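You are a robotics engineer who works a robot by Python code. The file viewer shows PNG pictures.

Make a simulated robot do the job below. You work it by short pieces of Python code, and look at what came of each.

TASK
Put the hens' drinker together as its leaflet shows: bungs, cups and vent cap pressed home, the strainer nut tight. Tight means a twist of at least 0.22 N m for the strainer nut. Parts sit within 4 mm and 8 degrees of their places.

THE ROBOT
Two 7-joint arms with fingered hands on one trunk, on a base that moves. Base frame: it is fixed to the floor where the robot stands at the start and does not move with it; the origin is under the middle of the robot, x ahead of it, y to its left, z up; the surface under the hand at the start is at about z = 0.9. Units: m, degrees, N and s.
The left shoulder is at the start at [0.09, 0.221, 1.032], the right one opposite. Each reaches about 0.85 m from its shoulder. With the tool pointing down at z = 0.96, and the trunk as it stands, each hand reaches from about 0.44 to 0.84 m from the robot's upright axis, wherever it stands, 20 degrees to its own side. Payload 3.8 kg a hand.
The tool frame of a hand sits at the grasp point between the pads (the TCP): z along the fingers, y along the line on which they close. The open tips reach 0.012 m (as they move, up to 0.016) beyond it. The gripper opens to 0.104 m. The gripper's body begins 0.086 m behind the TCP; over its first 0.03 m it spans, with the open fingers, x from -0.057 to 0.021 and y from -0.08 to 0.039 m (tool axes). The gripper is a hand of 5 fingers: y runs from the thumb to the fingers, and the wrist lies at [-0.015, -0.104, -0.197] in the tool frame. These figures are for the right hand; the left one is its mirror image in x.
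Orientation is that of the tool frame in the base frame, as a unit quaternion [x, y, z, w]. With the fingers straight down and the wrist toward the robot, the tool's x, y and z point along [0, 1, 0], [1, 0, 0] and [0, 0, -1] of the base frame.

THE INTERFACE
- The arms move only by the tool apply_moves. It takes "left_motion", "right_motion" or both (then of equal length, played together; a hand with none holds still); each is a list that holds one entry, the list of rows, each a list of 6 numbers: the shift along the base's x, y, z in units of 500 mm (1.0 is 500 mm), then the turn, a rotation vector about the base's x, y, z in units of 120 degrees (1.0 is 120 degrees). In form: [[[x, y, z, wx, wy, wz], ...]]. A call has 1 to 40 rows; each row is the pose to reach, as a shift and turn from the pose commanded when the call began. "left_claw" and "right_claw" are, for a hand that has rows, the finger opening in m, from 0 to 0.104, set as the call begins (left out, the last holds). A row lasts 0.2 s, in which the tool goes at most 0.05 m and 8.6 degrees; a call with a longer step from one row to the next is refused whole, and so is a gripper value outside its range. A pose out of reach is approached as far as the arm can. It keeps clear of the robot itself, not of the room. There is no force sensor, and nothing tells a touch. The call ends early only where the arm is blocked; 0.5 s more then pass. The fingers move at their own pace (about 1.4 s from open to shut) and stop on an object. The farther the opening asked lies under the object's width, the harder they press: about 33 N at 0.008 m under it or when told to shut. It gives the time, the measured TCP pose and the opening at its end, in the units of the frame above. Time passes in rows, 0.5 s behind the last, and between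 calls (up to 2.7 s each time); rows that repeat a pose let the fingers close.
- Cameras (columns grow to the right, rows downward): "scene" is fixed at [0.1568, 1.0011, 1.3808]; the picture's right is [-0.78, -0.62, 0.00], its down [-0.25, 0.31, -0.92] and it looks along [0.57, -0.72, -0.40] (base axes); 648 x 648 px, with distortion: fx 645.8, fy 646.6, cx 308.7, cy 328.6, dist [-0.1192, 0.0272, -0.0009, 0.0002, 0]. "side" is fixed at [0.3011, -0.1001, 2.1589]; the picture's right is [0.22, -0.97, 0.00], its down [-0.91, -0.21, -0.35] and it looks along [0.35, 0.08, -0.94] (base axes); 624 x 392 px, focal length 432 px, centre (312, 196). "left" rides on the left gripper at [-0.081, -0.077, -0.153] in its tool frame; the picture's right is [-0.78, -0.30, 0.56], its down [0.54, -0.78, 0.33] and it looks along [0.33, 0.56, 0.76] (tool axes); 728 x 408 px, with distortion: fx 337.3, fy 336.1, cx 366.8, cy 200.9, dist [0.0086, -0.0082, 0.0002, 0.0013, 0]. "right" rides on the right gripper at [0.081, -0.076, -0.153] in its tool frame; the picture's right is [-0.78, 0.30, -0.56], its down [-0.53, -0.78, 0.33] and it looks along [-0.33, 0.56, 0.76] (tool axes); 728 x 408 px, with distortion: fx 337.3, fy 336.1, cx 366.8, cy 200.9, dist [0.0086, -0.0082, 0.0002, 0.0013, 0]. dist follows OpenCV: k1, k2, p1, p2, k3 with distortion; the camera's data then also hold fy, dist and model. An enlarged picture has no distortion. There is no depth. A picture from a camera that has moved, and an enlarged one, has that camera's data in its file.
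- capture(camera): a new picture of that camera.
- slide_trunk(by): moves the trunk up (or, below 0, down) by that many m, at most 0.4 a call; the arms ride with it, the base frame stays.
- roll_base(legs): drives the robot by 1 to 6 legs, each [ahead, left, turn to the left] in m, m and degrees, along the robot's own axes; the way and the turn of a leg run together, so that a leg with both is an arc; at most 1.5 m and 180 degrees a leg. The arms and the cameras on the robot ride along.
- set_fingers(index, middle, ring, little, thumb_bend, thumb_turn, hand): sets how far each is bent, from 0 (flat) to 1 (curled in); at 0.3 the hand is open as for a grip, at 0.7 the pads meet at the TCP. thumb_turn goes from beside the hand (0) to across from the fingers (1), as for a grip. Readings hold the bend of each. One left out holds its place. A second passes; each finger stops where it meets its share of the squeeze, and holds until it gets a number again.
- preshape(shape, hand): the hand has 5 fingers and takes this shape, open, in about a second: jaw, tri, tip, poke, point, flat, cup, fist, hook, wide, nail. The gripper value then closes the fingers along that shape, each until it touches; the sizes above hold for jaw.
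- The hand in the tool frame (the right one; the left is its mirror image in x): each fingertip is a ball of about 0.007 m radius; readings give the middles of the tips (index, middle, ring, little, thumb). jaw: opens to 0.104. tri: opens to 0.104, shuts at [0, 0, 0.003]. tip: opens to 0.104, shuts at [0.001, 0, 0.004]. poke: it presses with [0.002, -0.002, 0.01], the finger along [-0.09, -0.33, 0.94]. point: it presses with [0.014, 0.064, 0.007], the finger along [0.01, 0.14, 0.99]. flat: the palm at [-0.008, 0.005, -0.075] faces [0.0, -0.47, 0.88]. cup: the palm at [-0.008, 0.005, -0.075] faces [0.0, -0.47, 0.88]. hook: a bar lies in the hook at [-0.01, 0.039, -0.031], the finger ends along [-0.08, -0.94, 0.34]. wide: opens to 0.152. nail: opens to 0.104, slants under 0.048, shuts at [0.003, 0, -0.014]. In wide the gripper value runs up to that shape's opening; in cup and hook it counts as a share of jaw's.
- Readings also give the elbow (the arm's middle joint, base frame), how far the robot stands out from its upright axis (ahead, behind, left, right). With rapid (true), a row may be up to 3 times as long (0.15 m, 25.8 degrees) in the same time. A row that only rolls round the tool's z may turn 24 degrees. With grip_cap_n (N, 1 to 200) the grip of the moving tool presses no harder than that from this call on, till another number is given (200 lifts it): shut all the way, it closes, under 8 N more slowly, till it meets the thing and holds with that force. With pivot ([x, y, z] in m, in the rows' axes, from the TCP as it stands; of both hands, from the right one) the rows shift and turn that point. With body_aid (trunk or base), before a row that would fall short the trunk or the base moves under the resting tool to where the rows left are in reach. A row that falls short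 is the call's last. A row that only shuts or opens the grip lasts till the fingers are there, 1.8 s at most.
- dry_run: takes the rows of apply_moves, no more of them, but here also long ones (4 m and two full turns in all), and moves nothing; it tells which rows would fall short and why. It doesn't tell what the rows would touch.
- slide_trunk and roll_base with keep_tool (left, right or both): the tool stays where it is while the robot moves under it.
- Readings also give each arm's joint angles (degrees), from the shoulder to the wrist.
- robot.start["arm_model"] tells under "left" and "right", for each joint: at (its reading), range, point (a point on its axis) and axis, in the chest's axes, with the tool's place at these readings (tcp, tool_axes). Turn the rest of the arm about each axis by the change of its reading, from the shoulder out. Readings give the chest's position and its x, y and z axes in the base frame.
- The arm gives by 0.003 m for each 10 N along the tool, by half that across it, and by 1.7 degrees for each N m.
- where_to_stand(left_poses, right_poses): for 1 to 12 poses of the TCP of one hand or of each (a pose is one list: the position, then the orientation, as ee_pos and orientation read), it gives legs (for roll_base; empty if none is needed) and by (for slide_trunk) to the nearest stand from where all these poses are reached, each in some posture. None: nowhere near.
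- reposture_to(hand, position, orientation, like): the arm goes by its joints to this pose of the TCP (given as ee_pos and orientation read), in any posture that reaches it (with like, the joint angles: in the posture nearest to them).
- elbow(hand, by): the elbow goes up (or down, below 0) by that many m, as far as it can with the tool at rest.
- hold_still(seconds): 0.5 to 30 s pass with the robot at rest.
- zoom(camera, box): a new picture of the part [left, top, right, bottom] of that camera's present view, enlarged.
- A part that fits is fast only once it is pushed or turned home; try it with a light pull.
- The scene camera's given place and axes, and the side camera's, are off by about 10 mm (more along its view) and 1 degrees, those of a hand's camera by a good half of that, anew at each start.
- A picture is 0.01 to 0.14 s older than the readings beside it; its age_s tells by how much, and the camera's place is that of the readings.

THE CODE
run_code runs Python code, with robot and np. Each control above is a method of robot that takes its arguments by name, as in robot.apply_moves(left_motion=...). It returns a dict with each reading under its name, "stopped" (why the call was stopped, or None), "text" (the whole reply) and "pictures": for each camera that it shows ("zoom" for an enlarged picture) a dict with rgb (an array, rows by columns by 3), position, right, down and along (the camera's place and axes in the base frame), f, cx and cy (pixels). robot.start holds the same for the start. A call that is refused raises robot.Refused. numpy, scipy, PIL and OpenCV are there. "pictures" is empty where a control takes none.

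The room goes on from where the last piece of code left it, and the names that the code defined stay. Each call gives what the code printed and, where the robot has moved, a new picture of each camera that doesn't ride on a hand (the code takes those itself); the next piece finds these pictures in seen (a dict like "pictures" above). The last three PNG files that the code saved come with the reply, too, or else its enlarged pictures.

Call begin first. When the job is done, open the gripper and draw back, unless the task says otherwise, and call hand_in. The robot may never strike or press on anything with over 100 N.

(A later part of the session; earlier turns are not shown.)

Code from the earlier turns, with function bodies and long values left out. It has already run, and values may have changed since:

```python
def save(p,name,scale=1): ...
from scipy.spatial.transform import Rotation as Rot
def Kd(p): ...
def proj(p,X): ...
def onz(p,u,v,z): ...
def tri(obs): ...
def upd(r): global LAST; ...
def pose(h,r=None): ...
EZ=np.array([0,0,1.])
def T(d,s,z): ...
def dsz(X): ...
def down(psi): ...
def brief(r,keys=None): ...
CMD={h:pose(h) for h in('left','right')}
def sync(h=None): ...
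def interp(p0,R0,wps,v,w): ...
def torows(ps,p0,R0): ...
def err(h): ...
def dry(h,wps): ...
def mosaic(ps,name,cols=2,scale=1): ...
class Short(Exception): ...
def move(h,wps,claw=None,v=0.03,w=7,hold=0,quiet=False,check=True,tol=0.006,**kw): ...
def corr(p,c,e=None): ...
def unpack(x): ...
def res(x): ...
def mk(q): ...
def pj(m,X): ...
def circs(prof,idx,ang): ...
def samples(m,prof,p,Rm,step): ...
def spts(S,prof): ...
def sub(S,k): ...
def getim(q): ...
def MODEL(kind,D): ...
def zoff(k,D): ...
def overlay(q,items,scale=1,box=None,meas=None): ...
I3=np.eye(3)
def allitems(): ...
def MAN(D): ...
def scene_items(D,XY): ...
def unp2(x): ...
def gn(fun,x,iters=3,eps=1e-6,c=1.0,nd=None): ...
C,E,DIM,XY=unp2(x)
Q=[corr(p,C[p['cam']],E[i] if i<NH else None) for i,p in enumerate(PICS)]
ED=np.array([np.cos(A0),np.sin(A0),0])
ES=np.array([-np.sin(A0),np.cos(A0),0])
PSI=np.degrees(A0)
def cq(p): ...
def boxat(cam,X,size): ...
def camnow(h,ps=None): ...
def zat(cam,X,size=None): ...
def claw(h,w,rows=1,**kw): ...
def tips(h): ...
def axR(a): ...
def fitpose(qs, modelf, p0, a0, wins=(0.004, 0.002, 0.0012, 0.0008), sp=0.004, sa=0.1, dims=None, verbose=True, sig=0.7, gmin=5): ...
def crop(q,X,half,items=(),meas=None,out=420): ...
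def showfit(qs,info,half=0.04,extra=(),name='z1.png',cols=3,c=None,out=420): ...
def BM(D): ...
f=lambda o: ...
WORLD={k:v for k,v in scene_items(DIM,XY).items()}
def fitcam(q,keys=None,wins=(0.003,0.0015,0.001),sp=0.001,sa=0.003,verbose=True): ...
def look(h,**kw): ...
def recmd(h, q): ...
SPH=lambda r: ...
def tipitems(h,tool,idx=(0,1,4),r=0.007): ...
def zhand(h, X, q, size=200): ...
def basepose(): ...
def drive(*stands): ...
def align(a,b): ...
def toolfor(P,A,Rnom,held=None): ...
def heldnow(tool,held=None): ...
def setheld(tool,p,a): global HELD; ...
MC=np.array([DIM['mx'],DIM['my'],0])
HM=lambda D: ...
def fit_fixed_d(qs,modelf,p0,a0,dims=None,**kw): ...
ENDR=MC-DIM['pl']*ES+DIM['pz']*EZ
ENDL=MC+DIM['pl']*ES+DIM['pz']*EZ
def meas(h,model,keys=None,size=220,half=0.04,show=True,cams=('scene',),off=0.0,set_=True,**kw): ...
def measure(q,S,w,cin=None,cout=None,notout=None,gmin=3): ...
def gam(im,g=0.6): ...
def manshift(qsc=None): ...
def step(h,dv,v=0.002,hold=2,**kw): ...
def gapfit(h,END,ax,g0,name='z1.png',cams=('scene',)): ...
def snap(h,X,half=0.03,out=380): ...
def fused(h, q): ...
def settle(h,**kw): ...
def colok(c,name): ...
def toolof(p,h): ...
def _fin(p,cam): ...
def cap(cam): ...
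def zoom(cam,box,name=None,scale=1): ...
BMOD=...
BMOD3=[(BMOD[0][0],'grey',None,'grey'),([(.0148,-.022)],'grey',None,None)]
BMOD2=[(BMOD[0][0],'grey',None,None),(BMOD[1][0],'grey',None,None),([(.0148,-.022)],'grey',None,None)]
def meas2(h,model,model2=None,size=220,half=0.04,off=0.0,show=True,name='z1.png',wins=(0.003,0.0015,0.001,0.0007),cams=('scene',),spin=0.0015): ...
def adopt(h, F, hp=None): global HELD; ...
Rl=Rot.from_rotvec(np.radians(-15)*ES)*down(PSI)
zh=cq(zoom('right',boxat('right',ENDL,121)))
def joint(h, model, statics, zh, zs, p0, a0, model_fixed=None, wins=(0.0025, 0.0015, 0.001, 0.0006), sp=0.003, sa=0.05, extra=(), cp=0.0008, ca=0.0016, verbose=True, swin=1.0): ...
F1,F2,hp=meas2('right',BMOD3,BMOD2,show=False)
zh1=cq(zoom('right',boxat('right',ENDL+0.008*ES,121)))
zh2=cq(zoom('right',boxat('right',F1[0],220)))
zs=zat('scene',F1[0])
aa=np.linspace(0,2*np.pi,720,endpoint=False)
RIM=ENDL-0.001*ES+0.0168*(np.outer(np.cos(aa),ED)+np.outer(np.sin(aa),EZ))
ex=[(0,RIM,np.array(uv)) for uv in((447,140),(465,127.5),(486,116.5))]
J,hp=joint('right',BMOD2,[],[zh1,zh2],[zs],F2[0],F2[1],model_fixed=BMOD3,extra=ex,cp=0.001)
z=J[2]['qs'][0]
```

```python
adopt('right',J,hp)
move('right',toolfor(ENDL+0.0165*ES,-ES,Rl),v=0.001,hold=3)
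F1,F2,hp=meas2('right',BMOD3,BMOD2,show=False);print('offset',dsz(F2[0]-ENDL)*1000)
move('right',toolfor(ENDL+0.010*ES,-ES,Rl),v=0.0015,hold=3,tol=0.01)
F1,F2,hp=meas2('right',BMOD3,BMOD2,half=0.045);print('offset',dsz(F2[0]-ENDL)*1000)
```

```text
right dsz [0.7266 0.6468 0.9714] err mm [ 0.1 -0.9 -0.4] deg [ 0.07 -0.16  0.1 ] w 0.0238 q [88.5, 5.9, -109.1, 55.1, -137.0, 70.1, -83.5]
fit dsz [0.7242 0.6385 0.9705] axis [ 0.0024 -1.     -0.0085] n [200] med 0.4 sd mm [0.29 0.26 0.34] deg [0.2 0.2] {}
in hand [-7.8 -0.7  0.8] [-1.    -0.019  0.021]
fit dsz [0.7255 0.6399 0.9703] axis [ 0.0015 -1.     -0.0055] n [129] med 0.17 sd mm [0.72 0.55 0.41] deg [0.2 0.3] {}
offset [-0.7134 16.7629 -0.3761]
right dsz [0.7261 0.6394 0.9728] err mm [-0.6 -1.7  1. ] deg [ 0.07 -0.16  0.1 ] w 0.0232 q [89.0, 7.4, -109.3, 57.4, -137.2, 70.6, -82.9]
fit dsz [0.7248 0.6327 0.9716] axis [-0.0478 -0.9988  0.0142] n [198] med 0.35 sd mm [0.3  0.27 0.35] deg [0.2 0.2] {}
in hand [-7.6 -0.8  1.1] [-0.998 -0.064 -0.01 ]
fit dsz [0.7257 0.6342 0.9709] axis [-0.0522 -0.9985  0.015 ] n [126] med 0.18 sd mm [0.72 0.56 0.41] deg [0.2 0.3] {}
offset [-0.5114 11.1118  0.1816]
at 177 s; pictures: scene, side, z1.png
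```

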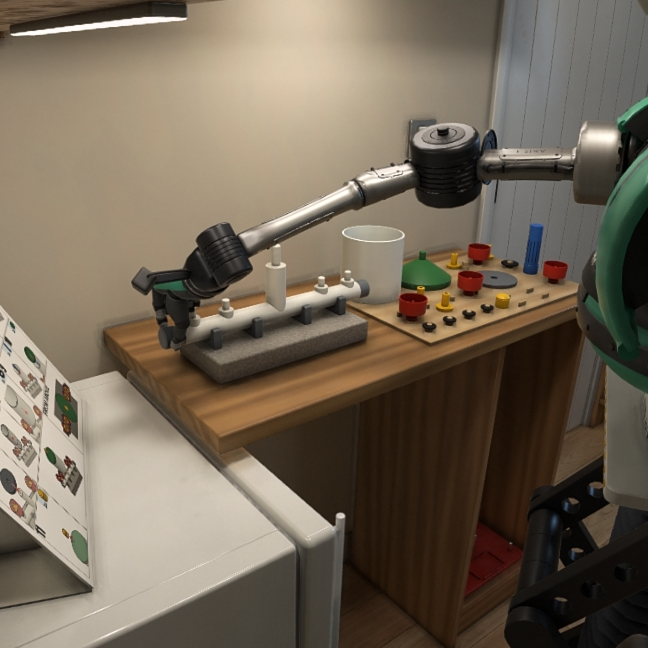

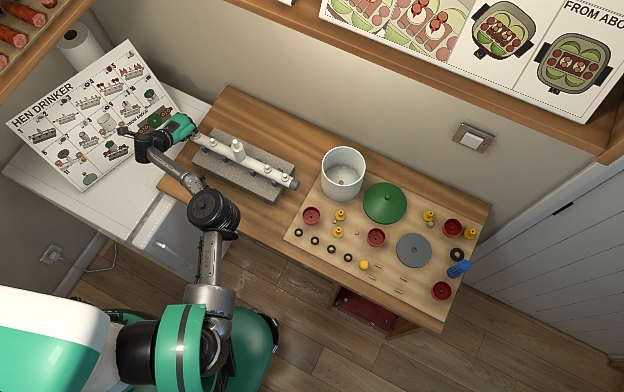

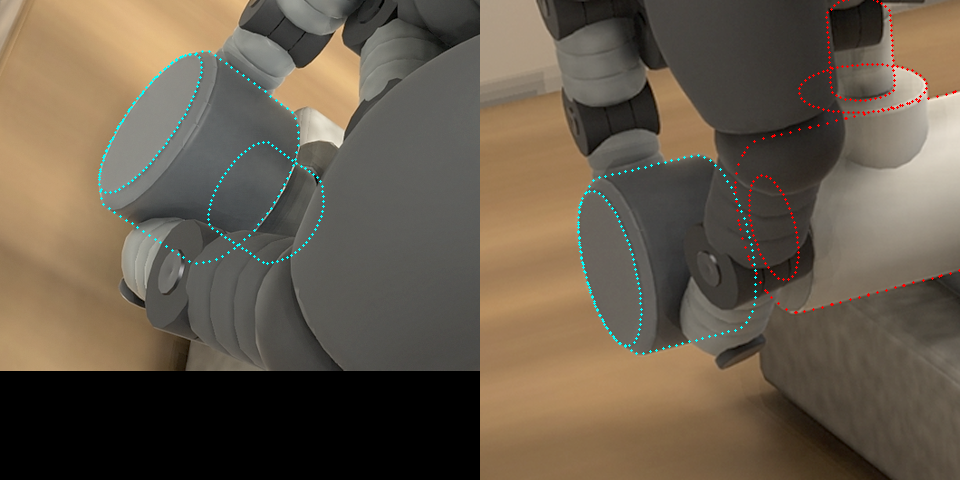

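```python
step('right',-0.0007*ED-0.003*ES,v=0.001,tol=0.01)
def rotabout(h,P,rv,w=1.5,**kw):
    p,R=CMD[h];n=max(1,int(np.ceil(np.degrees(np.linalg.norm(rv))/w)));wp=[]
    for i in range(1,n+1):
        Q_=Rot.from_rotvec(np.array(rv)*i/n);wp.append((P+Q_.apply(p-P),Q_*R))
    return move(h,wp,w=w*1.01,check=False,**kw)
rotabout('right',heldnow(CMD['right'])[0],np.radians(-15)*ES,hold=2,tol=0.01)
step('right',-0.003*ES,v=0.001,tol=0.01)
F1,F2,hp=meas2('right',BMOD3,BMOD2,half=0.06);print('offset',dsz(F2[0]-ENDL)*1000,tips('right')*1000)
save({'rgb':gam(zat('side',ENDL)['rgb'],0.7)},'z2.png',1.4)
```

```text
right dsz [0.725  0.6395 0.9723] err mm [-0.1  1.4  0.5] deg [-0.12 -0.13  0.33] w 0.0232 q [89.2, 7.9, -109.4, 58.4, -137.3, 70.8, -82.8]
right dsz [0.7244 0.6389 0.9738] err mm [-0.7  0.9  2. ] deg [-0.51  0.38  0.29] w 0.0234 q [88.7, 5.8, -116.7, 62.7, -150.8, 76.4, -69.7]
right dsz [0.7233 0.6394 0.9738] err mm [-0.8  4.6  2. ] deg [-0.52 -0.01  0.48] w 0.0234 q [88.8, 6.1, -116.8, 63.4, -151.1, 76.9, -69.4]
fit dsz [0.7217 0.6311 0.9728] axis [ 0.0222 -0.9989 -0.0408] n [193] med 0.22 sd mm [0.36 0.28 0.25] deg [0.2 0.3] {}
in hand [-7.9 -1.2  0.9] [-0.997 -0.03   0.071]
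fit dsz [0.7226 0.6322 0.9727] axis [ 0.0217 -0.9987 -0.0461] n [119] med 0.17 sd mm [0.71 0.56 0.41] deg [0.2 0.3] {}
offset [-3.6148  9.0758  2.0226] [[  0.9  19.    3.4]
 [ -8.7  -1.9 -58.5]
 [-26.9  -3.7 -65.8]
 [-36.7  -5.2 -70.8]
 [  0.4 -21.1   2.4]]
at 182 s; pictures: scene, side, z1.png, z2.png
```

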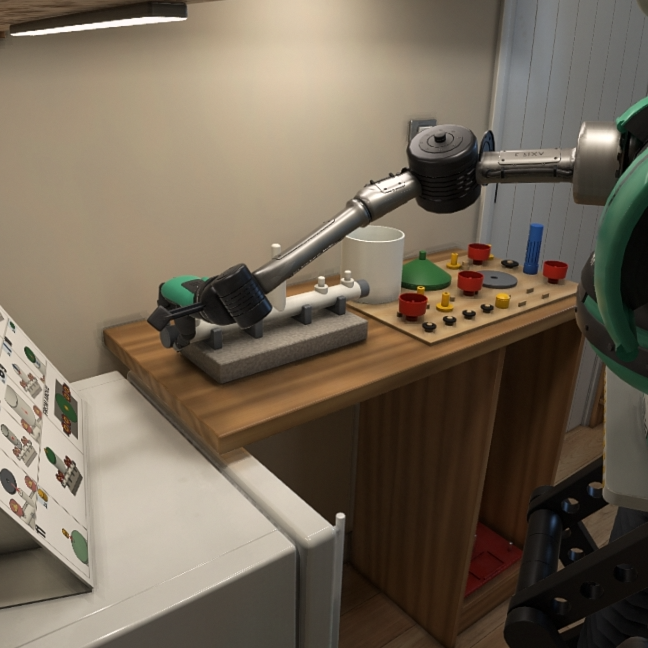

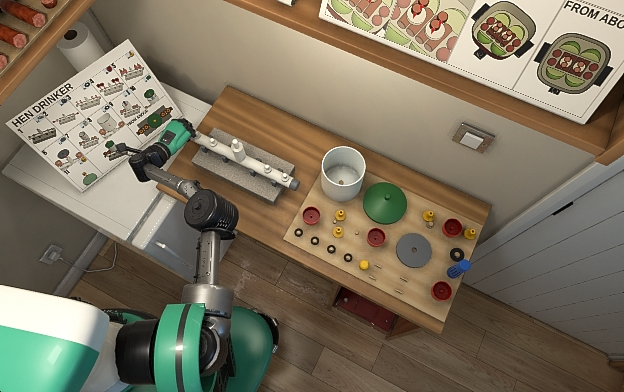

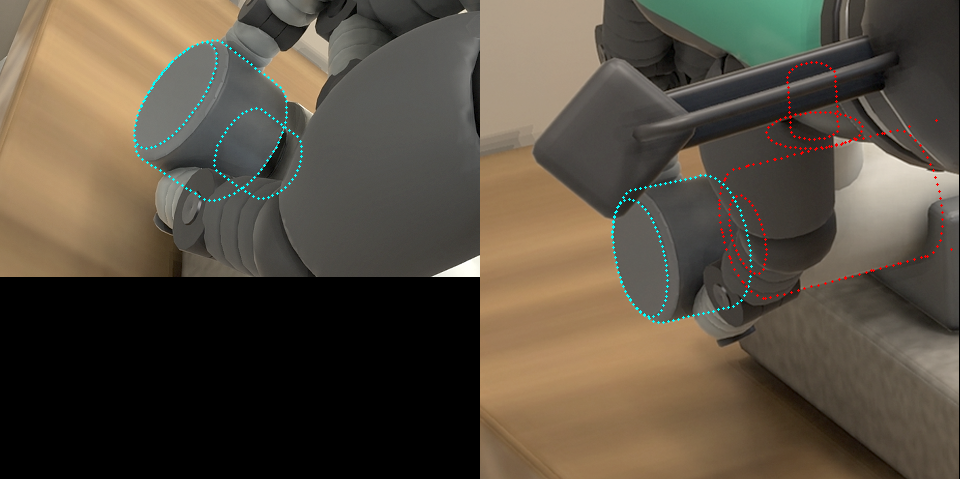

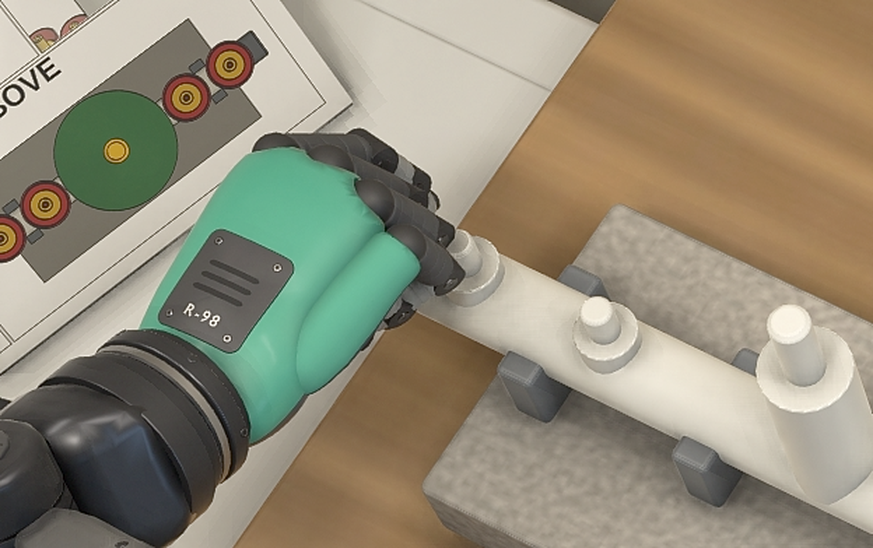

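```python
step('right',0.004*ES,v=0.001,tol=0.01)
rotabout('right',heldnow(CMD['right'])[0],np.radians(-18)*ES,hold=2,tol=0.01)
F1,F2,hp=meas2('right',BMOD3,BMOD2,half=0.04);print('offset',dsz(F2[0]-ENDL)*1000,tips('right')*1000)
save({'rgb':gam(zat('side',ENDL)['rgb'],0.7)},'z2.png',1.4)
```

```text
right dsz [0.7234 0.6396 0.9737] err mm [-1.6  0.8  1.9] deg [-0.58 -0.03  0.04] w 0.0234 q [88.5, 5.5, -116.8, 62.4, -150.9, 76.9, -69.5]
right dsz [0.7245 0.6386 0.9721] err mm [-0.5 -0.4  0.5] deg [ 0.06 -0.07  0.05] w 0.0234 q [84.5, -0.1, -125.6, 58.7, -164.5, 85.2, -57.3]
fit dsz [0.7235 0.6289 0.9697] axis [-0.0145 -0.9997  0.0195] n [201] med 0.3 sd mm [0.39 0.29 0.12] deg [0.2 0.2] {}
in hand [-8.6 -1.2 -0.1] [-1.    -0.014 -0.007]
fit dsz [0.7244 0.6308 0.9712] axis [-0.0138 -0.9997  0.021 ] n [131] med 0.19 sd mm [0.71 0.56 0.41] deg [0.2 0.3] {}
offset [-1.7959  7.6976  0.5328] [[  0.9  19.    3.4]
 [ -8.7  -1.9 -58.5]
 [-26.9  -3.7 -65.8]
 [-36.5  -6.7 -71.1]
 [ -0.6 -20.9   2.5]]
at 186 s; pictures: scene, side, z1.png, z2.png
```

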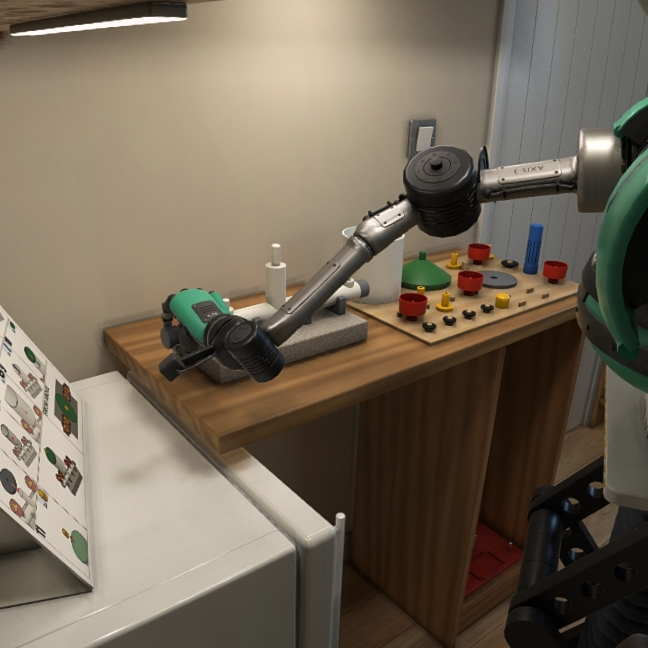

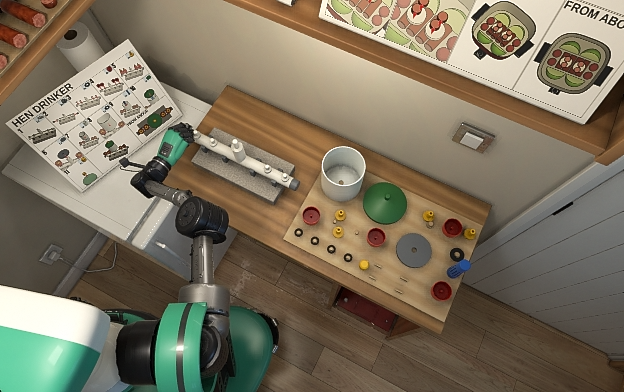

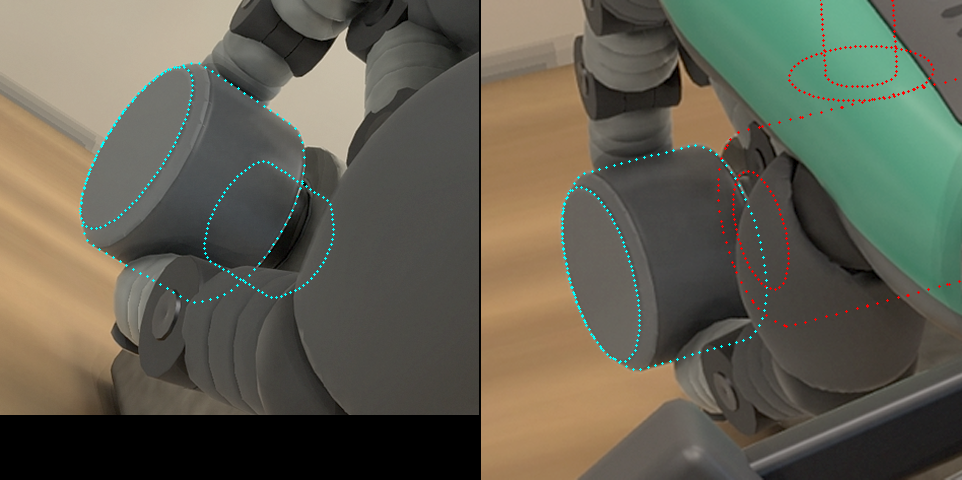

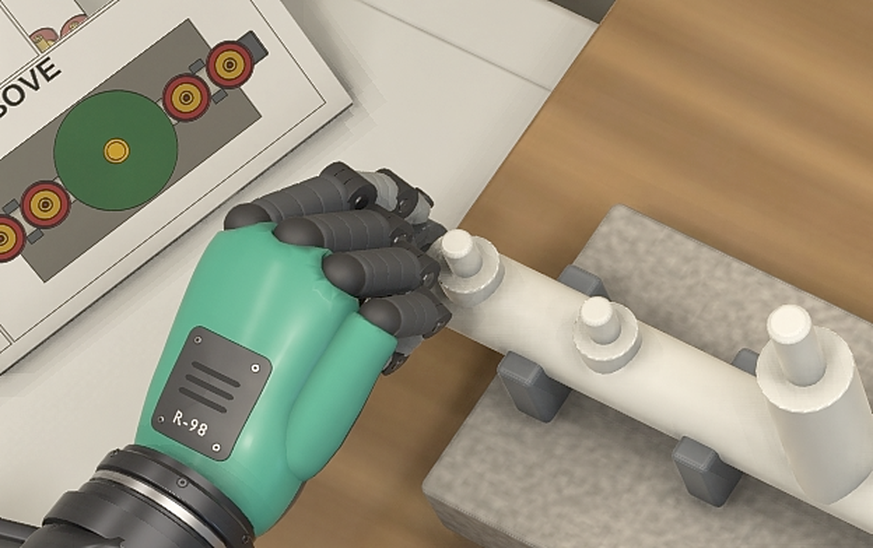

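```python
HELD=hp
def blockpx():
    z=zat('side',MC+1.0*EZ-0.1*ES);it=WORLD['S3']
    F=fitpose([z],it[0],it[1],EZ,wins=(0.002,0.001),sp=0.003,sa=0.0001,verbose=False);return (proj(z,F[0]+EZ)-proj(z,it[1]+EZ)).round(2)
print(blockpx())
for ds in(0.004,0.003,0.003,0.003,0.003):
    step('right',-ds*ES,v=0.0015,tol=0.016)
    F1,F2,hp=meas2('right',BMOD3,BMOD2,half=0.04,wins=(0.004,0.002,0.001,0.0007));HELD=hp;o=dsz(F2[0]-ENDL)*1000;b=blockpx();print('offset',o,'block',b)
    if o[1]<1.8 or np.abs(b).max()>1.5 or abs(F2[1]@ES)<0.99: break
```

```text
[0.06 0.07]
right dsz [0.7234 0.638  0.9714] err mm [-0.7  3.1 -0.2] deg [-0.06 -0.23  0.27] w 0.0234 q [84.8, 0.4, -125.8, 59.7, -164.7, 85.4, -57.0]
fit dsz [0.722  0.6289 0.9709] axis [-0.0157 -0.9999  0.0052] n [203] med 0.29 sd mm [0.39 0.28 0.12] deg [0.2 0.2] {}
in hand [-7.9 -1.6 -0.3] [-1.    -0.025 -0.001]
fit dsz [0.7231 0.6306 0.9719] axis [-0.014  -0.9999  0.0035] n [132] med 0.2 sd mm [0.71 0.56 0.41] deg [0.2 0.3] {}
offset [-3.0734  7.4764  1.2445] block [0.05 0.08]
right dsz [0.7229 0.6366 0.9715] err mm [-0.8  4.8 -0.1] deg [ 0.02 -0.24  0.48] w 0.0234 q [85.0, 1.0, -125.9, 60.7, -164.9, 85.6, -56.7]
fit dsz [0.7223 0.6283 0.9714] axis [-0.0106 -0.9999 -0.0051] n [204] med 0.29 sd mm [0.39 0.28 0.11] deg [0.2 0.2] {}
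in hand [-7.5 -1.5 -0.2] [-0.999 -0.032  0.005]
fit dsz [0.7229 0.6295 0.9721] axis [-0.0094 -0.9999 -0.0041] n [137] med 0.2 sd mm [0.71 0.56 0.41] deg [0.2 0.3] {}
offset [-3.3159  6.3713  1.4342] block [0.06 0.08]
right dsz [0.7222 0.6324 0.9721] err mm [-1.8  3.8  0.5] deg [ 0.02 -0.24  0.48] w 0.0234 q [85.4, 1.7, -126.0, 61.9, -165.0, 86.0, -56.5]
fit dsz [0.7217 0.6248 0.9713] axis [-0.0157 -0.9997 -0.0173] n [201] med 0.29 sd mm [0.42 0.29 0.11] deg [0.2 0.2] {}
in hand [-7.1 -1.5 -0.1] [-0.999 -0.046  0.009]
fit dsz [0.7226 0.6262 0.9725] axis [-0.0173 -0.9997 -0.0184] n [128] med 0.2 sd mm [0.71 0.56 0.41] deg [0.2 0.3] {}
offset [-3.6439  3.0533  1.8363] block [0.06 0.08]
right dsz [0.7225 0.6298 0.9731] err mm [-1.3  4.1  1.5] deg [ 0.15 -0.33  0.38] w 0.0241 q [85.6, 2.3, -126.1, 62.9, -165.1, 86.4, -56.1]
fit dsz [0.7224 0.6232 0.9711] axis [-0.0082 -0.9999 -0.011 ] n [202] med 0.34 sd mm [0.42 0.3  0.12] deg [0.2 0.2] {}
in hand [-6.1 -1.3  0.1] [-0.999 -0.033  0.011]
fit dsz [0.7228 0.6245 0.9722] axis [-0.0068 -1.     -0.007 ] n [129] med 0.21 sd mm [0.71 0.56 0.41] deg [0.2 0.3] {}
offset [-3.3659  1.4055  1.4703] block [0.05 0.08]
at 190 s; pictures: scene, side, z1.png
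```

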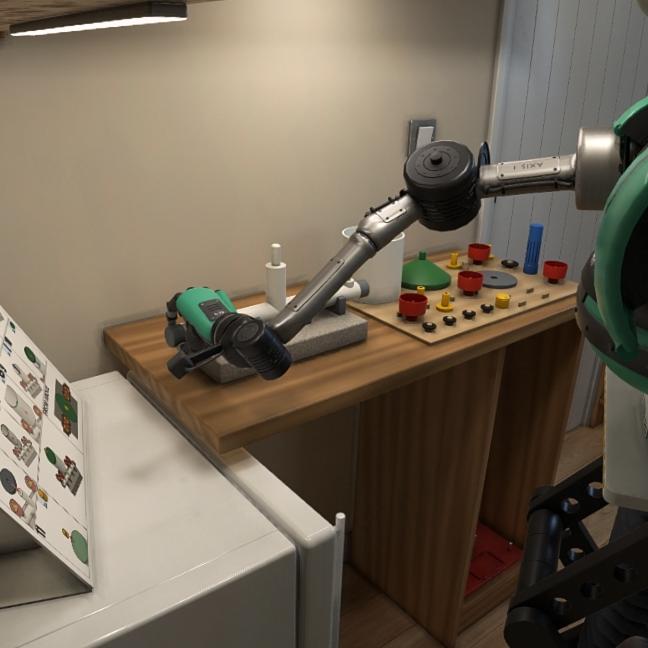

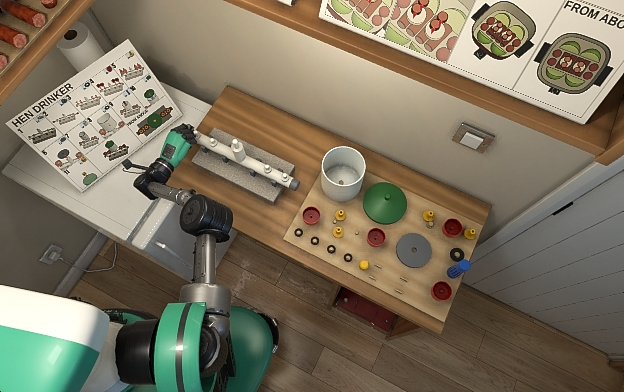

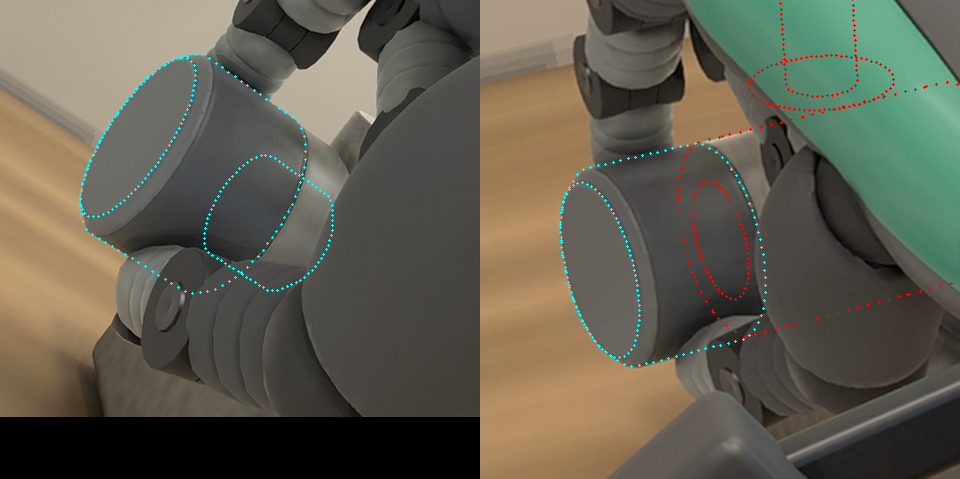

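```python
step('right',-0.0025*ES,v=0.0015,tol=0.016)
step('right',0.011*ES,v=0.002,tol=0.016)
F1,F2,hp=meas2('right',BMOD3,BMOD2,show=False);print('pulled: offset',dsz(F2[0]-ENDL)*1000)
step('right',-0.003*ES,v=0.002,tol=0.016)
claw('right',0.055,rows=4)
step('right',0.04*ES,v=0.006)
move('right',[(CMD['right'][0]+0.05*EZ,CMD['right'][1]),(T(0.68,0.62,1.13),down(PSI+10))])
z=zat('scene',ENDL);F=fitpose([z,zat('side',ENDL)],BMOD3[:1],ENDL,-ES,sp=0.002,sa=0.03,wins=(0.002,0.001,0.0006));print(dsz(F[0]-ENDL)*1000)
mosaic([gam(crop(z,ENDL,0.04,out=480),0.7),gam(crop(zat('scene',ENDR),ENDR,0.04,out=480),0.7)],'z1.png')
WORLD['B1']=(BMOD[:1],ENDL,axR(-ES));WORLD['B2']=(BMOD[:1],ENDR,axR(ES))
WORLD['P']=(WORLD['P'][0][:1],)+WORLD['P'][1:]
```

```text
right dsz [0.7225 0.6294 0.9731] err mm [-0.9  6.1  1.5] deg [ 0.23 -0.27  0.4 ] w 0.0244 q [85.7, 2.4, -126.1, 63.2, -165.2, 86.4, -55.9]
right dsz [0.7241 0.6317 0.9721] err mm [-1.5 -2.7  0.5] deg [ 0.14 -0.26 -0.17] w 0.0238 q [84.9, 0.8, -126.0, 60.4, -164.5, 85.9, -56.7]
fit dsz [0.7223 0.6243 0.9707] axis [-0.0066 -0.9999  0.0098] n [202] med 0.33 sd mm [0.4  0.29 0.11] deg [0.2 0.2] {}
in hand [-8.1 -1.2 -0.3] [-1.    -0.011  0.006]
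fit dsz [0.7233 0.6246 0.9717] axis [-0.0046 -0.9999  0.0144] n [125] med 0.22 sd mm [0.71 0.56 0.41] deg [0.2 0.3] {}
pulled: offset [-2.8541  1.4846  1.0481]
right dsz [0.7241 0.6313 0.9721] err mm [-0.9 -0.2  0.5] deg [ 0.01 -0.17 -0.06] w 0.0238 q [85.1, 1.2, -126.0, 61.0, -164.6, 86.0, -56.5]
right dsz [0.7255 0.6698 0.9729] err mm [ 0.1 -1.9  1.3] deg [-0.12 -0.08  0.05] w 0.054 q [81.4, -7.3, -125.2, 45.9, -163.3, 80.6, -60.3]
right dsz [0.6818 0.6193 1.1309] err mm [ 1.5 -1.2  0.9] deg [-0.16  0.01  0.17] w 0.0541 q [104.9, 19.5, -97.8, 72.1, -113.2, 79.4, -105.1]
fit dsz [0.7263 0.6233 0.9706] axis [ 0.0241 -0.9997 -0.0078] n [66, 37] med 0.43 sd mm [0.17 0.13 0.13] deg [0.6 0.6] {}
[ 0.1403  0.1578 -0.1183]
at 200 s; pictures: scene, side, z1.png
```

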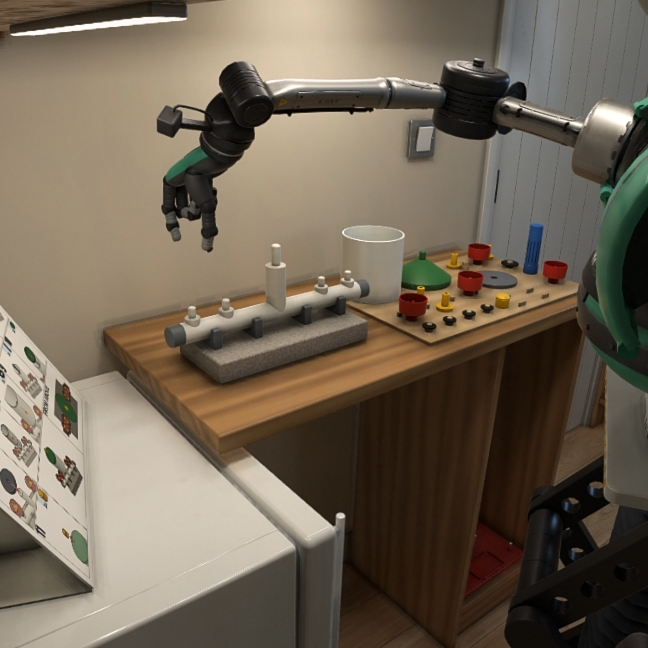

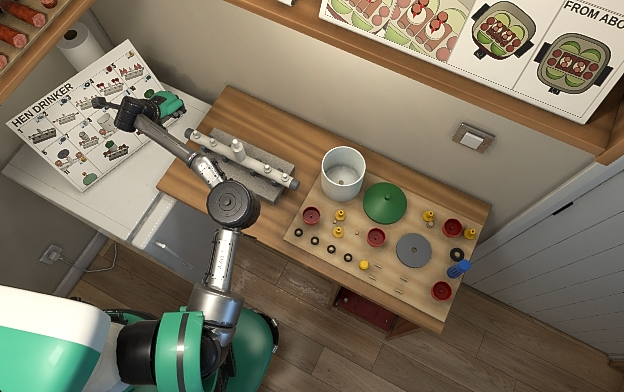

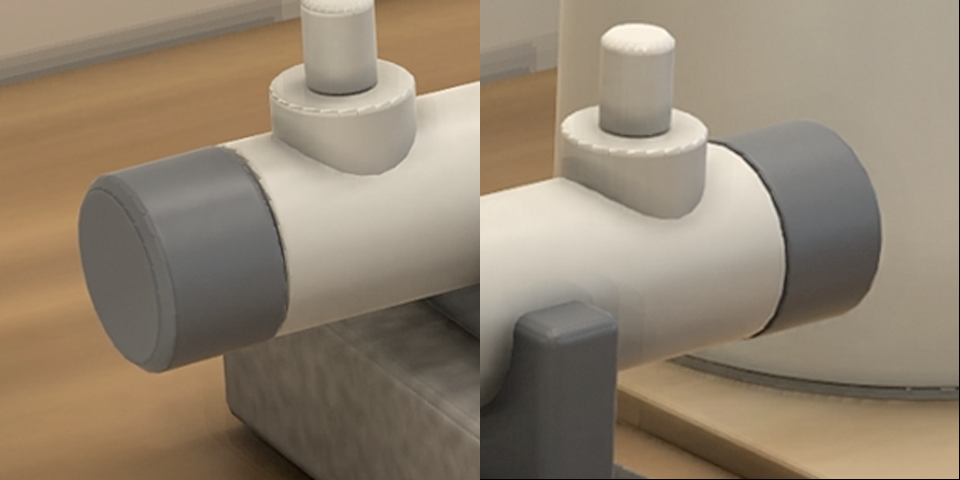

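```python
def settle(h,gain=1.0,**kw):
    q=look(h,**kw);p,R=CMD[h];CMD[h]=(p+gain*(q['tool'][0]-p),Rot.from_rotvec(gain*(q['tool'][1]*R.inv()).as_rotvec())*R);return q
def fitcam_default(): pass
_look=look
def look(h,sp=0.0015,**kw): return fitcam(cq(cap(h)),sp=sp,**kw)[0]
upd(robot.preshape(shape='tri',hand='right'))
Rw=down(PSI+15)
pw=WORLD['W1'][1]+(0.0016+0.0036)*EZ
move('right',[(T(0.66,0.45,1.17),Rw),(T(0.62,0.22,1.12),Rw),(pw+0.05*EZ,Rw)],claw=0.044,hold=2)
move('right',(pw+0.03*EZ,Rw),v=0.005,hold=3);q=settle('right')
WM=lambda D:[([(D['R'],0),(D['R'],D['t'])],'black',None,'black'),([(D['h'],D['t'])],None,'black',None)]
qs=[zhand('right',WORLD['W1'][1],q,121),zat('scene',WORLD['W1'][1])]
F=fitpose(qs,WM,WORLD['W1'][1],EZ,dims=dict(R=.013,t=.0033,h=.007),wins=(0.0015,0.001,0.0006),sa=0.01)
mosaic([gam(i,0.6) for i in showfit(qs,F[2],0.02,name=None,out=450)],'z1.png');print(tips('right')*1000)
```

```text
right dsz [0.6108 0.1866 0.9746] err mm [-1.9 -0.1  2.2] deg [-0.08  0.08  0.36] w 0.0436 q [101.3, 111.9, -115.5, 133.1, -132.2, 52.7, -130.3]
right dsz [0.6104 0.1879 0.9572] err mm [-2.   1.3  4.8] deg [-0.16 -0.49  0.36] w 0.0428 q [99.9, 110.5, -118.1, 132.2, -136.5, 49.9, -126.9]
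cam n 167 med 0.42 tool dsz [0.6098 0.1877 0.9561] vs cmd mm [-2.9  0.5  3.7] deg [-0.09 -0.48  0.39]
fit dsz [0.6127 0.1868 0.917 ] axis [ 0.0003 -0.0004  1.    ] n [154, 80] med 0.42 sd mm [0.08 0.08 0.13] deg [0.4 0.4] {'R': 12.9, 't': 3.4, 'h': 6.4}
[[  9.6  29.5   3.7]
 [ -9.   25.    3. ]
 [-24.7  -6.9 -54.7]
 [-35.7  -8.9 -62.1]
 [  0.5 -29.2   3.4]]
at 208 s; pictures: scene, side, z1.png
```

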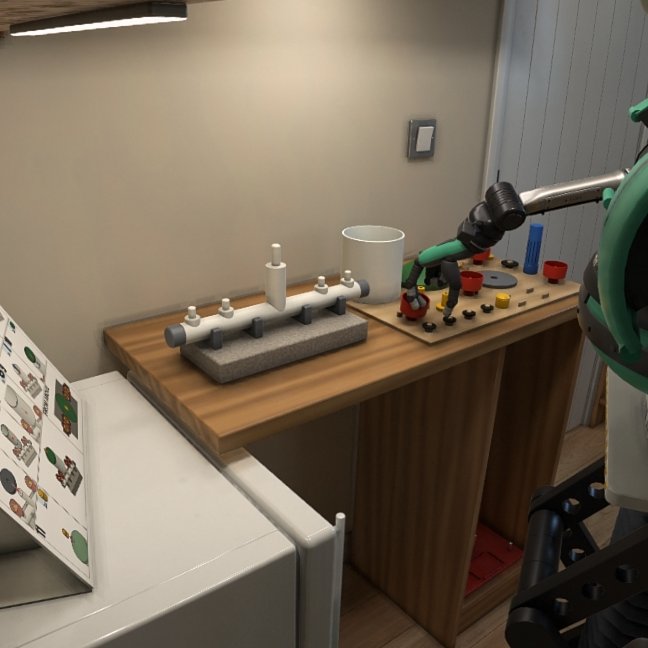

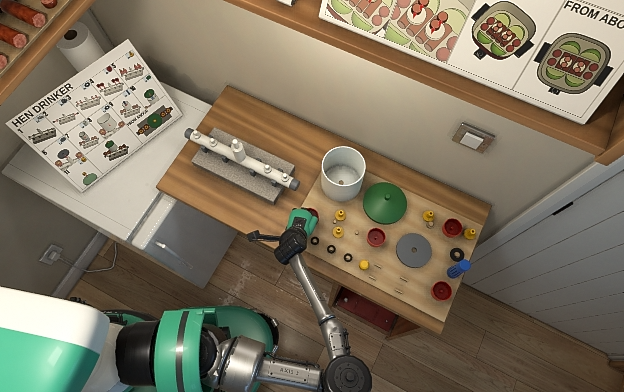

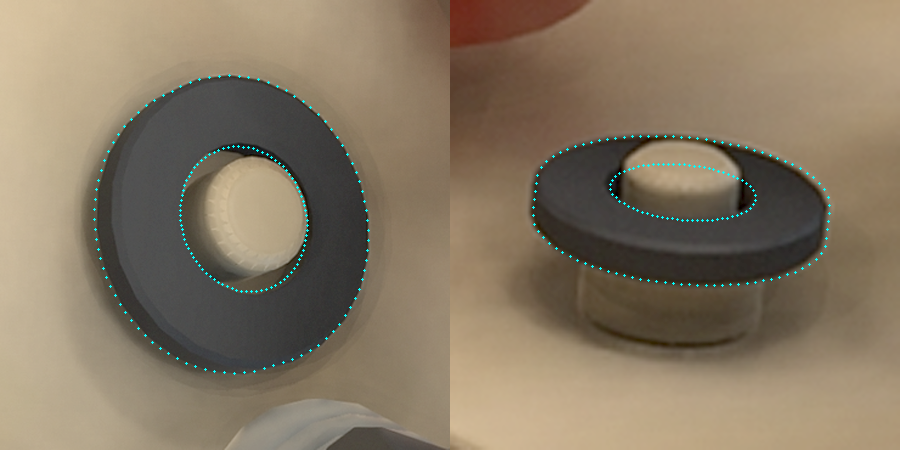

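```python
a=zat('scene',WORLD['C1'][1]+0.03*EZ)
step('right',0.06*EZ,v=0.006,hold=3,tol=0.012)
q=settle('right',keys=[k for k in WORLD if k!='C1'],sp=0.003)
qs=[zhand('right',WORLD['C1'][1]+0.02*EZ,q,200),zat('scene',WORLD['C1'][1]+0.02*EZ)]
F=fitpose(qs,WORLD['C1'][0],WORLD['C1'][1],EZ);print(dsz(F[0]-WORLD['C1'][1])*1000)
mosaic([gam(crop(a,WORLD['C1'][1]+0.03*EZ,0.06,out=450),0.7)]+showfit(qs,F[2],0.045,name=None,c=F[0]+0.02*EZ,out=450),'z1.png',cols=3)
```

```text
right dsz [0.6116 0.1856 1.0119] err mm [ 1.2 -2.5 -4.2] deg [ 0.21  0.6  -0.19] w 0.045 q [101.8, 113.3, -107.8, 135.2, -124.7, 58.2, -134.3]
cam n 292 med 0.4 tool dsz [0.612  0.1857 1.0115] vs cmd mm [ 2.2 -2.  -4.6] deg [-0.    0.55 -0.18]
fit dsz [0.6714 0.1727 0.9107] axis [-0.0195  0.0568  0.9982] n [6, 28] med 1.02 sd mm [0.85 1.69 0.71] deg [1.1 1.5] {}
[ 1.292  -1.7804  1.6475]
at 211 s; pictures: scene, side, z1.png
```

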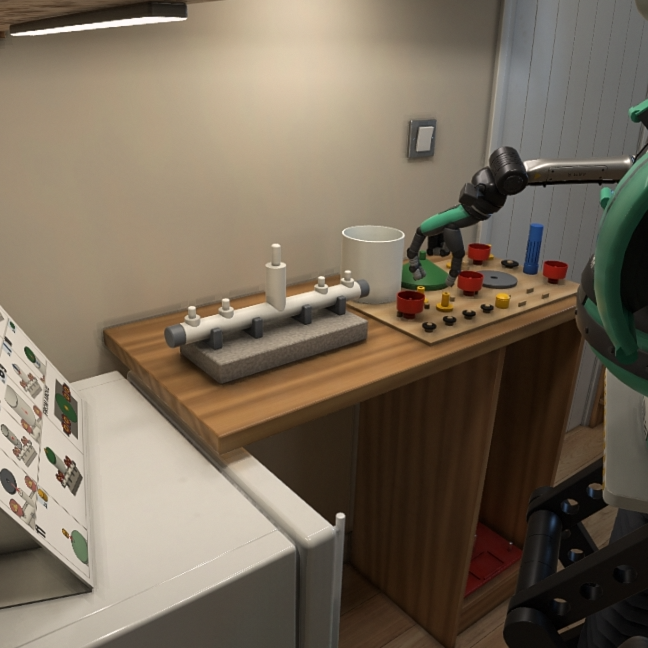

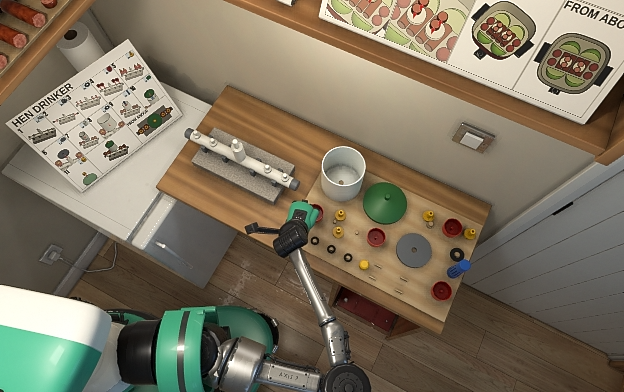

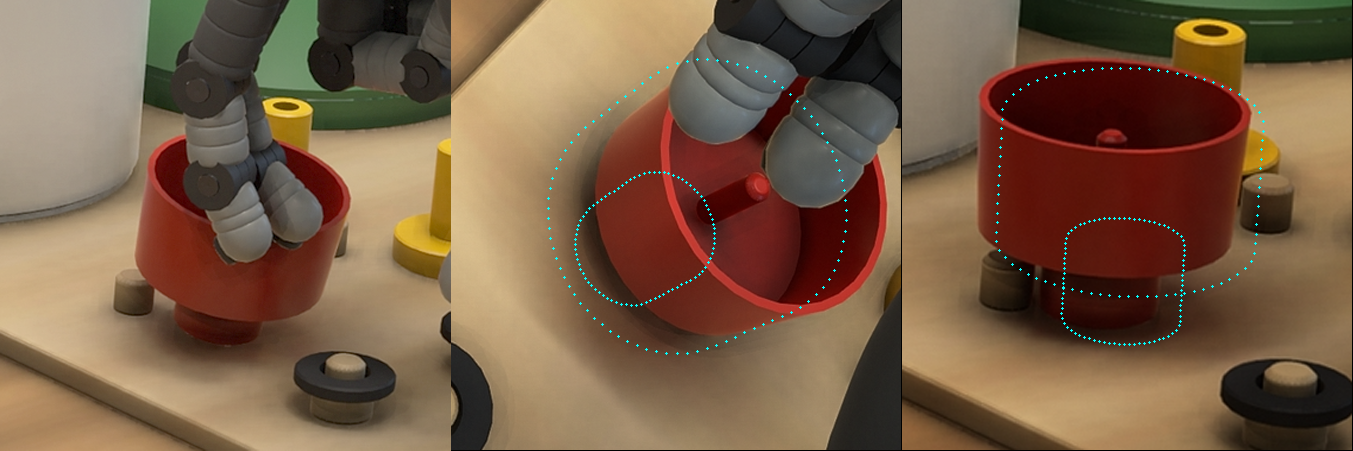

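```python
ZB=DIM['zb']
def refit(k,qs,p0=None,wins=(0.004,0.002,0.0012,0.0007),sa=0.02,**kw):
    model,p,Rm=WORLD[k];F=fitpose(qs,model,p if p0 is None else p0,Rm[:,2],wins=wins,sa=sa,**kw)
    print(k,'moved',(dsz(F[0]-p)*1000).round(1));WORLD[k]=(model,F[0],Rm);return F
F=refit('C1',qs,p0=WORLD['C1'][1]+0.011*ED+0.001*ES)
showfit(qs,F[2],0.045,c=F[0]+0.02*EZ,out=400)
PEGS=[(onz(Q[23],915-624,162,0.919),.006,.011),(onz(Q[23],1002-624,206,0.919),.006,.011),(onz(Q[24],333,475-392,0.924),.010,.016),(onz(Q[19],702-648,375,0.919),.006,.011),(onz(Q[19],1166-648,240,0.919),.006,.011)]
print([dsz(p[0]).round(3) for p in PEGS])
def chain(pts,rs,n=4):
    o=[]
    for a,b,ra,rb in zip(pts[:-1],pts[1:],rs[:-1],rs[1:]):
        for t in np.linspace(0,1,n+1): o.append(np.r_[np.array(a)*(1-t)+np.array(b)*t,ra*(1-t)+rb*t])
    return o
def handmodel(shape,w):
    yt=w/2+0.007;k=0.033-yt;o={}
    def fing(x,y=yt,z=0.004):
        k=0.033-y;return chain([(x,y,z),(x,y+0.0045+0.25*k,z-0.0155),(x,y+0.0075+0.6*k if k>0 else y+0.0075+0.45*k,z-0.0405),(x*1.1,0.033,-0.082)],[.007,.008,.0085,.0095])
    def curl(x,dz): return chain([(x,-0.007,-0.055+dz),(x,-0.0066,-0.040+dz),(x,0.019,-0.039+dz),(x,0.03,-0.085)],[.007,.008,.0085,.0095])
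    if shape=='tri': o['index']=fing(0.0087);o['middle']=fing(-0.0087)
    elif shape=='tip': o['index']=fing(0.0);o['middle']=curl(-0.009,0.008)
    else: o['index']=fing(0.006);o['middle']=fing(-0.011)
    if shape in('tri','tip'): o['ring']=curl(-0.025,0);o['little']=curl(-0.04,-0.007)
    else: o['ring']=fing(-0.028,z=0);o['little']=fing(-0.043,z=-0.019)
    o['thumb']=chain([(0,-yt,0.003),(0,-(yt+0.0115+(0.1*k if k>0 else 0.35*k)),-0.0185),(0,-(0.045-0.5*k),-0.047),(0,-0.04,-0.09)],[.007,.0085,.011,.016])+[np.array([0,-yt-0.005,0.0095,0.003])]
    o['palm']=sum([chain([(x,0.022,-0.095),(x,-0.05,-0.135)],[.016,.02]) for x in(0.004,-0.018,-0.04)],[])+chain([(-0.015,-0.06,-0.14),(-0.015,-0.104,-0.197)],[.038,.042])
    o['cam']=[np.array([0.085,-0.083,-0.163,0.022])]
    return {k:np.array(v) for k,v in o.items()}
def solids(ignore=()):
    o=[]
    for k,(model,p,Rm) in WORLD.items():
        if k in ignore or k=='PE': continue
        for pc in model:
            pr=np.array(pc[0])
            if len(pr)<2: 
                if k[0]=='S': o.append((k,p,Rm,pr[0,0],0.97,pr[0,1]))
                continue
            if k=='L' and len(pr)==3:
                for t in np.linspace(0,1,8): o.append((k,p,Rm,pr[1,0]*(1-t)+pr[2,0]*t,0,pr[1,1]*(1-t)+pr[2,1]*t+0.002))
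            else: o.append((k,p,Rm,pr[:,0].max(),pr[:,1].min(),pr[:,1].max()))
    for i,(p,r,h) in enumerate(PEGS): o.append(('peg%d'%i,np.r_[p[:2],ZB],I3,r,0,h))
    return o
def clear(tool,shape,w,ignore=(),ups=(0,0.01,0.02,0.035,0.05),lim=0.012,extra=None,quiet=False):
    hm=handmodel(shape,w);res={}
    if extra is not None: hm['held']=extra
    for fn,sp_ in hm.items():
        P=np.vstack([tool[0]+tool[1].apply(sp_[:,:3])+u*EZ for u in ups]);r=np.tile(sp_[:,3],len(ups))
        for k,p,Rm,rad,z0,z1 in solids(ignore):
            L=(P-p)@Rm;dr=np.hypot(L[:,0],L[:,1])-rad;dz=np.maximum(z0-L[:,2],L[:,2]-z1)
            dd=np.where((dr>0)&(dz>0),np.hypot(dr,dz),np.maximum(dr,dz))-r
            if dd.min()<res.get(k,(9,))[0]: res[k]=(dd.min(),fn)
    o={k:(round(float(v[0])*1000,1),v[1]) for k,v in res.items() if v[0]<lim}
    return o
for k in('W1','W2','W3','W4'):
    for yaw in(-15,0,15,30,45): print(k,yaw,clear((WORLD[k][1]+0.0052*EZ,down(PSI+yaw)),'tri',0.036,[k]))
```

```text
fit dsz [0.6781 0.1728 0.9113] axis [-0.0091  0.007   0.9999] n [6, 62] med 0.9 sd mm [0.28 0.41 0.22] deg [0.4 0.4] {}
C1 moved [ 8.  -1.7  2.2]
[array([0.694, 0.107, 0.919]), array([0.693, 0.032, 0.919]), array([ 0.821, -0.154,  0.924]), array([0.691, 0.187, 0.919]), array([ 0.69 , -0.041,  0.919])]
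W1 -15 {'C1': (-2.6, 'index')}
W1 0 {'C1': (-3.7, 'middle')}
W1 15 {'C1': (-1.6, 'middle')}
W1 30 {'C1': (4.2, 'ring')}
W1 45 {'C1': (3.5, 'ring')}
W2 -15 {}
W2 0 {'C1': (9.0, 'index')}
W2 15 {'C1': (5.5, 'index')}
W2 30 {'C1': (6.8, 'index')}
W2 45 {'C1': (5.4, 'middle')}
W3 -15 {'F2': (6.6, 'index')}
W3 0 {'F2': (7.8, 'index')}
W3 15 {'F2': (7.1, 'middle')}
W3 30 {'F2': (6.9, 'middle')}
W3 45 {'F2': (9.9, 'middle')}
W4 -15 {}
W4 0 {}
W4 15 {}
W4 30 {}
W4 45 {}
at 211 s; pictures: z1.png
```

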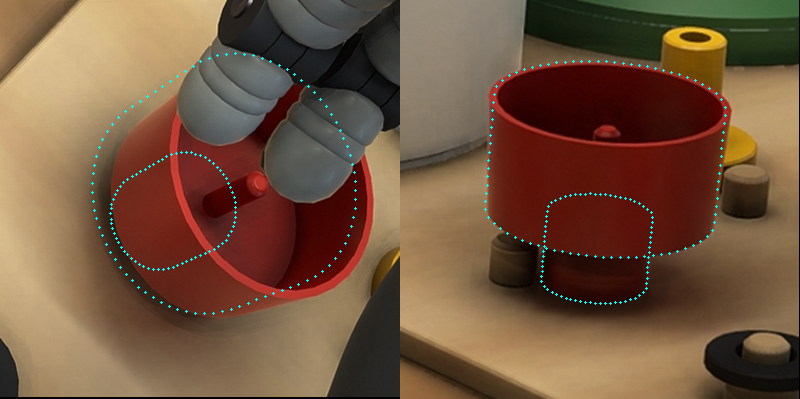

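```python
FLAT=np.array([0.006,0.006,0.0002])
F=refit('C1',qs,p0=np.r_[(WORLD['C1'][1]+0.0048*ED-0.004*ES)[:2],ZB],sp=FLAT,sa=0.002);print(dsz(F[0]))
DIM.update(wr=.0129,wt=.0034,wh=.0065)
WMOD=[([(.0129,0),(.0129,.0034)],'black',None,'black'),([(.0065,.0034)],None,'black',None)]
WMODH=[([(.0129,0),(.0129,.0034)],'black',None,None),([(.0065,.0034)],None,'black',None)]
for yaw in(-90,-70,-50): print(yaw,clear((WORLD['W1'][1]+0.0052*EZ,down(PSI+yaw)),'tri',0.036,['W1']))
def approach(k,P,R,shape,w,via=(),up=0.03,minc=0.002,ignore=()):
    c=clear((P,R),shape,w,[k]+list(ignore));print('clear',c)
    if c and min(v[0] for v in c.values())<minc*1000: raise Short('too close')
    move('right',list(via)+[(P+(up+0.03)*EZ,R)],claw=w,hold=1,quiet=True)
    move('right',(P+up*EZ,R),v=0.008,hold=3,quiet=True);return settle('right')
def descend(P,R,v=0.005,mid=0.008):
    move('right',(P+mid*EZ,R),v=v,hold=3,quiet=True,tol=0.004);q=settle('right')
    move('right',(P,R),v=0.002,hold=3,quiet=True,tol=0.004);q=look('right');print('at grasp, off mm',(dsz(q['tool'][0]-P)*1000).round(1));return q
k='W4';Rw=down(PSI+10);pw=WORLD[k][1]+(0.0017+0.0036)*EZ
q=approach(k,pw,Rw,'tri',0.038,via=[(T(0.60,0.1,1.03),Rw)])
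q=descend(pw,Rw)
ims=[gam(crop(zhand('right',pw,q,160),pw,0.035,out=450)),gam(crop(zat('scene',pw),pw,0.035,out=450))]
mosaic(ims,'z1.png');print(tips('right')[[0,1,4]]*1000)
```

```text
fit dsz [0.6825 0.1679 0.9091] axis [-0.0001  0.0003  1.    ] n [35, 60] med 1.3 sd mm [0.16 0.19 0.13] deg [0.1 0.1] {}
C1 moved [ 4.4 -4.8 -2.2]
[0.6825 0.1679 0.9091]
-90 {'W2': (8.7, 'middle')}
-70 {'W2': (6.4, 'middle')}
-50 {'W2': (10.6, 'middle'), 'C1': (6.3, 'index')}
clear {}
cam n 357 med 0.26 tool dsz [0.6118 0.0222 0.954 ] vs cmd mm [-0.3  0.1  1.5] deg [ 0.25 -0.27 -0.08]
cam n 366 med 0.3 tool dsz [0.6125 0.022  0.9304] vs cmd mm [ 0.3 -0.1 -0.1] deg [-0.16  0.01 -0.01]
cam n 324 med 0.27 tool dsz [0.6113 0.0218 0.9218] vs cmd mm [-0.8 -0.3 -0.7] deg [-0.25  0.03 -0.02]
at grasp, off mm [-0.8 -0.3 -0.7]
[[  9.1  26.1   4.5]
 [ -8.5  26.3   4.5]
 [  0.  -27.1   2. ]]
at 217 s; pictures: scene, side, z1.png
```

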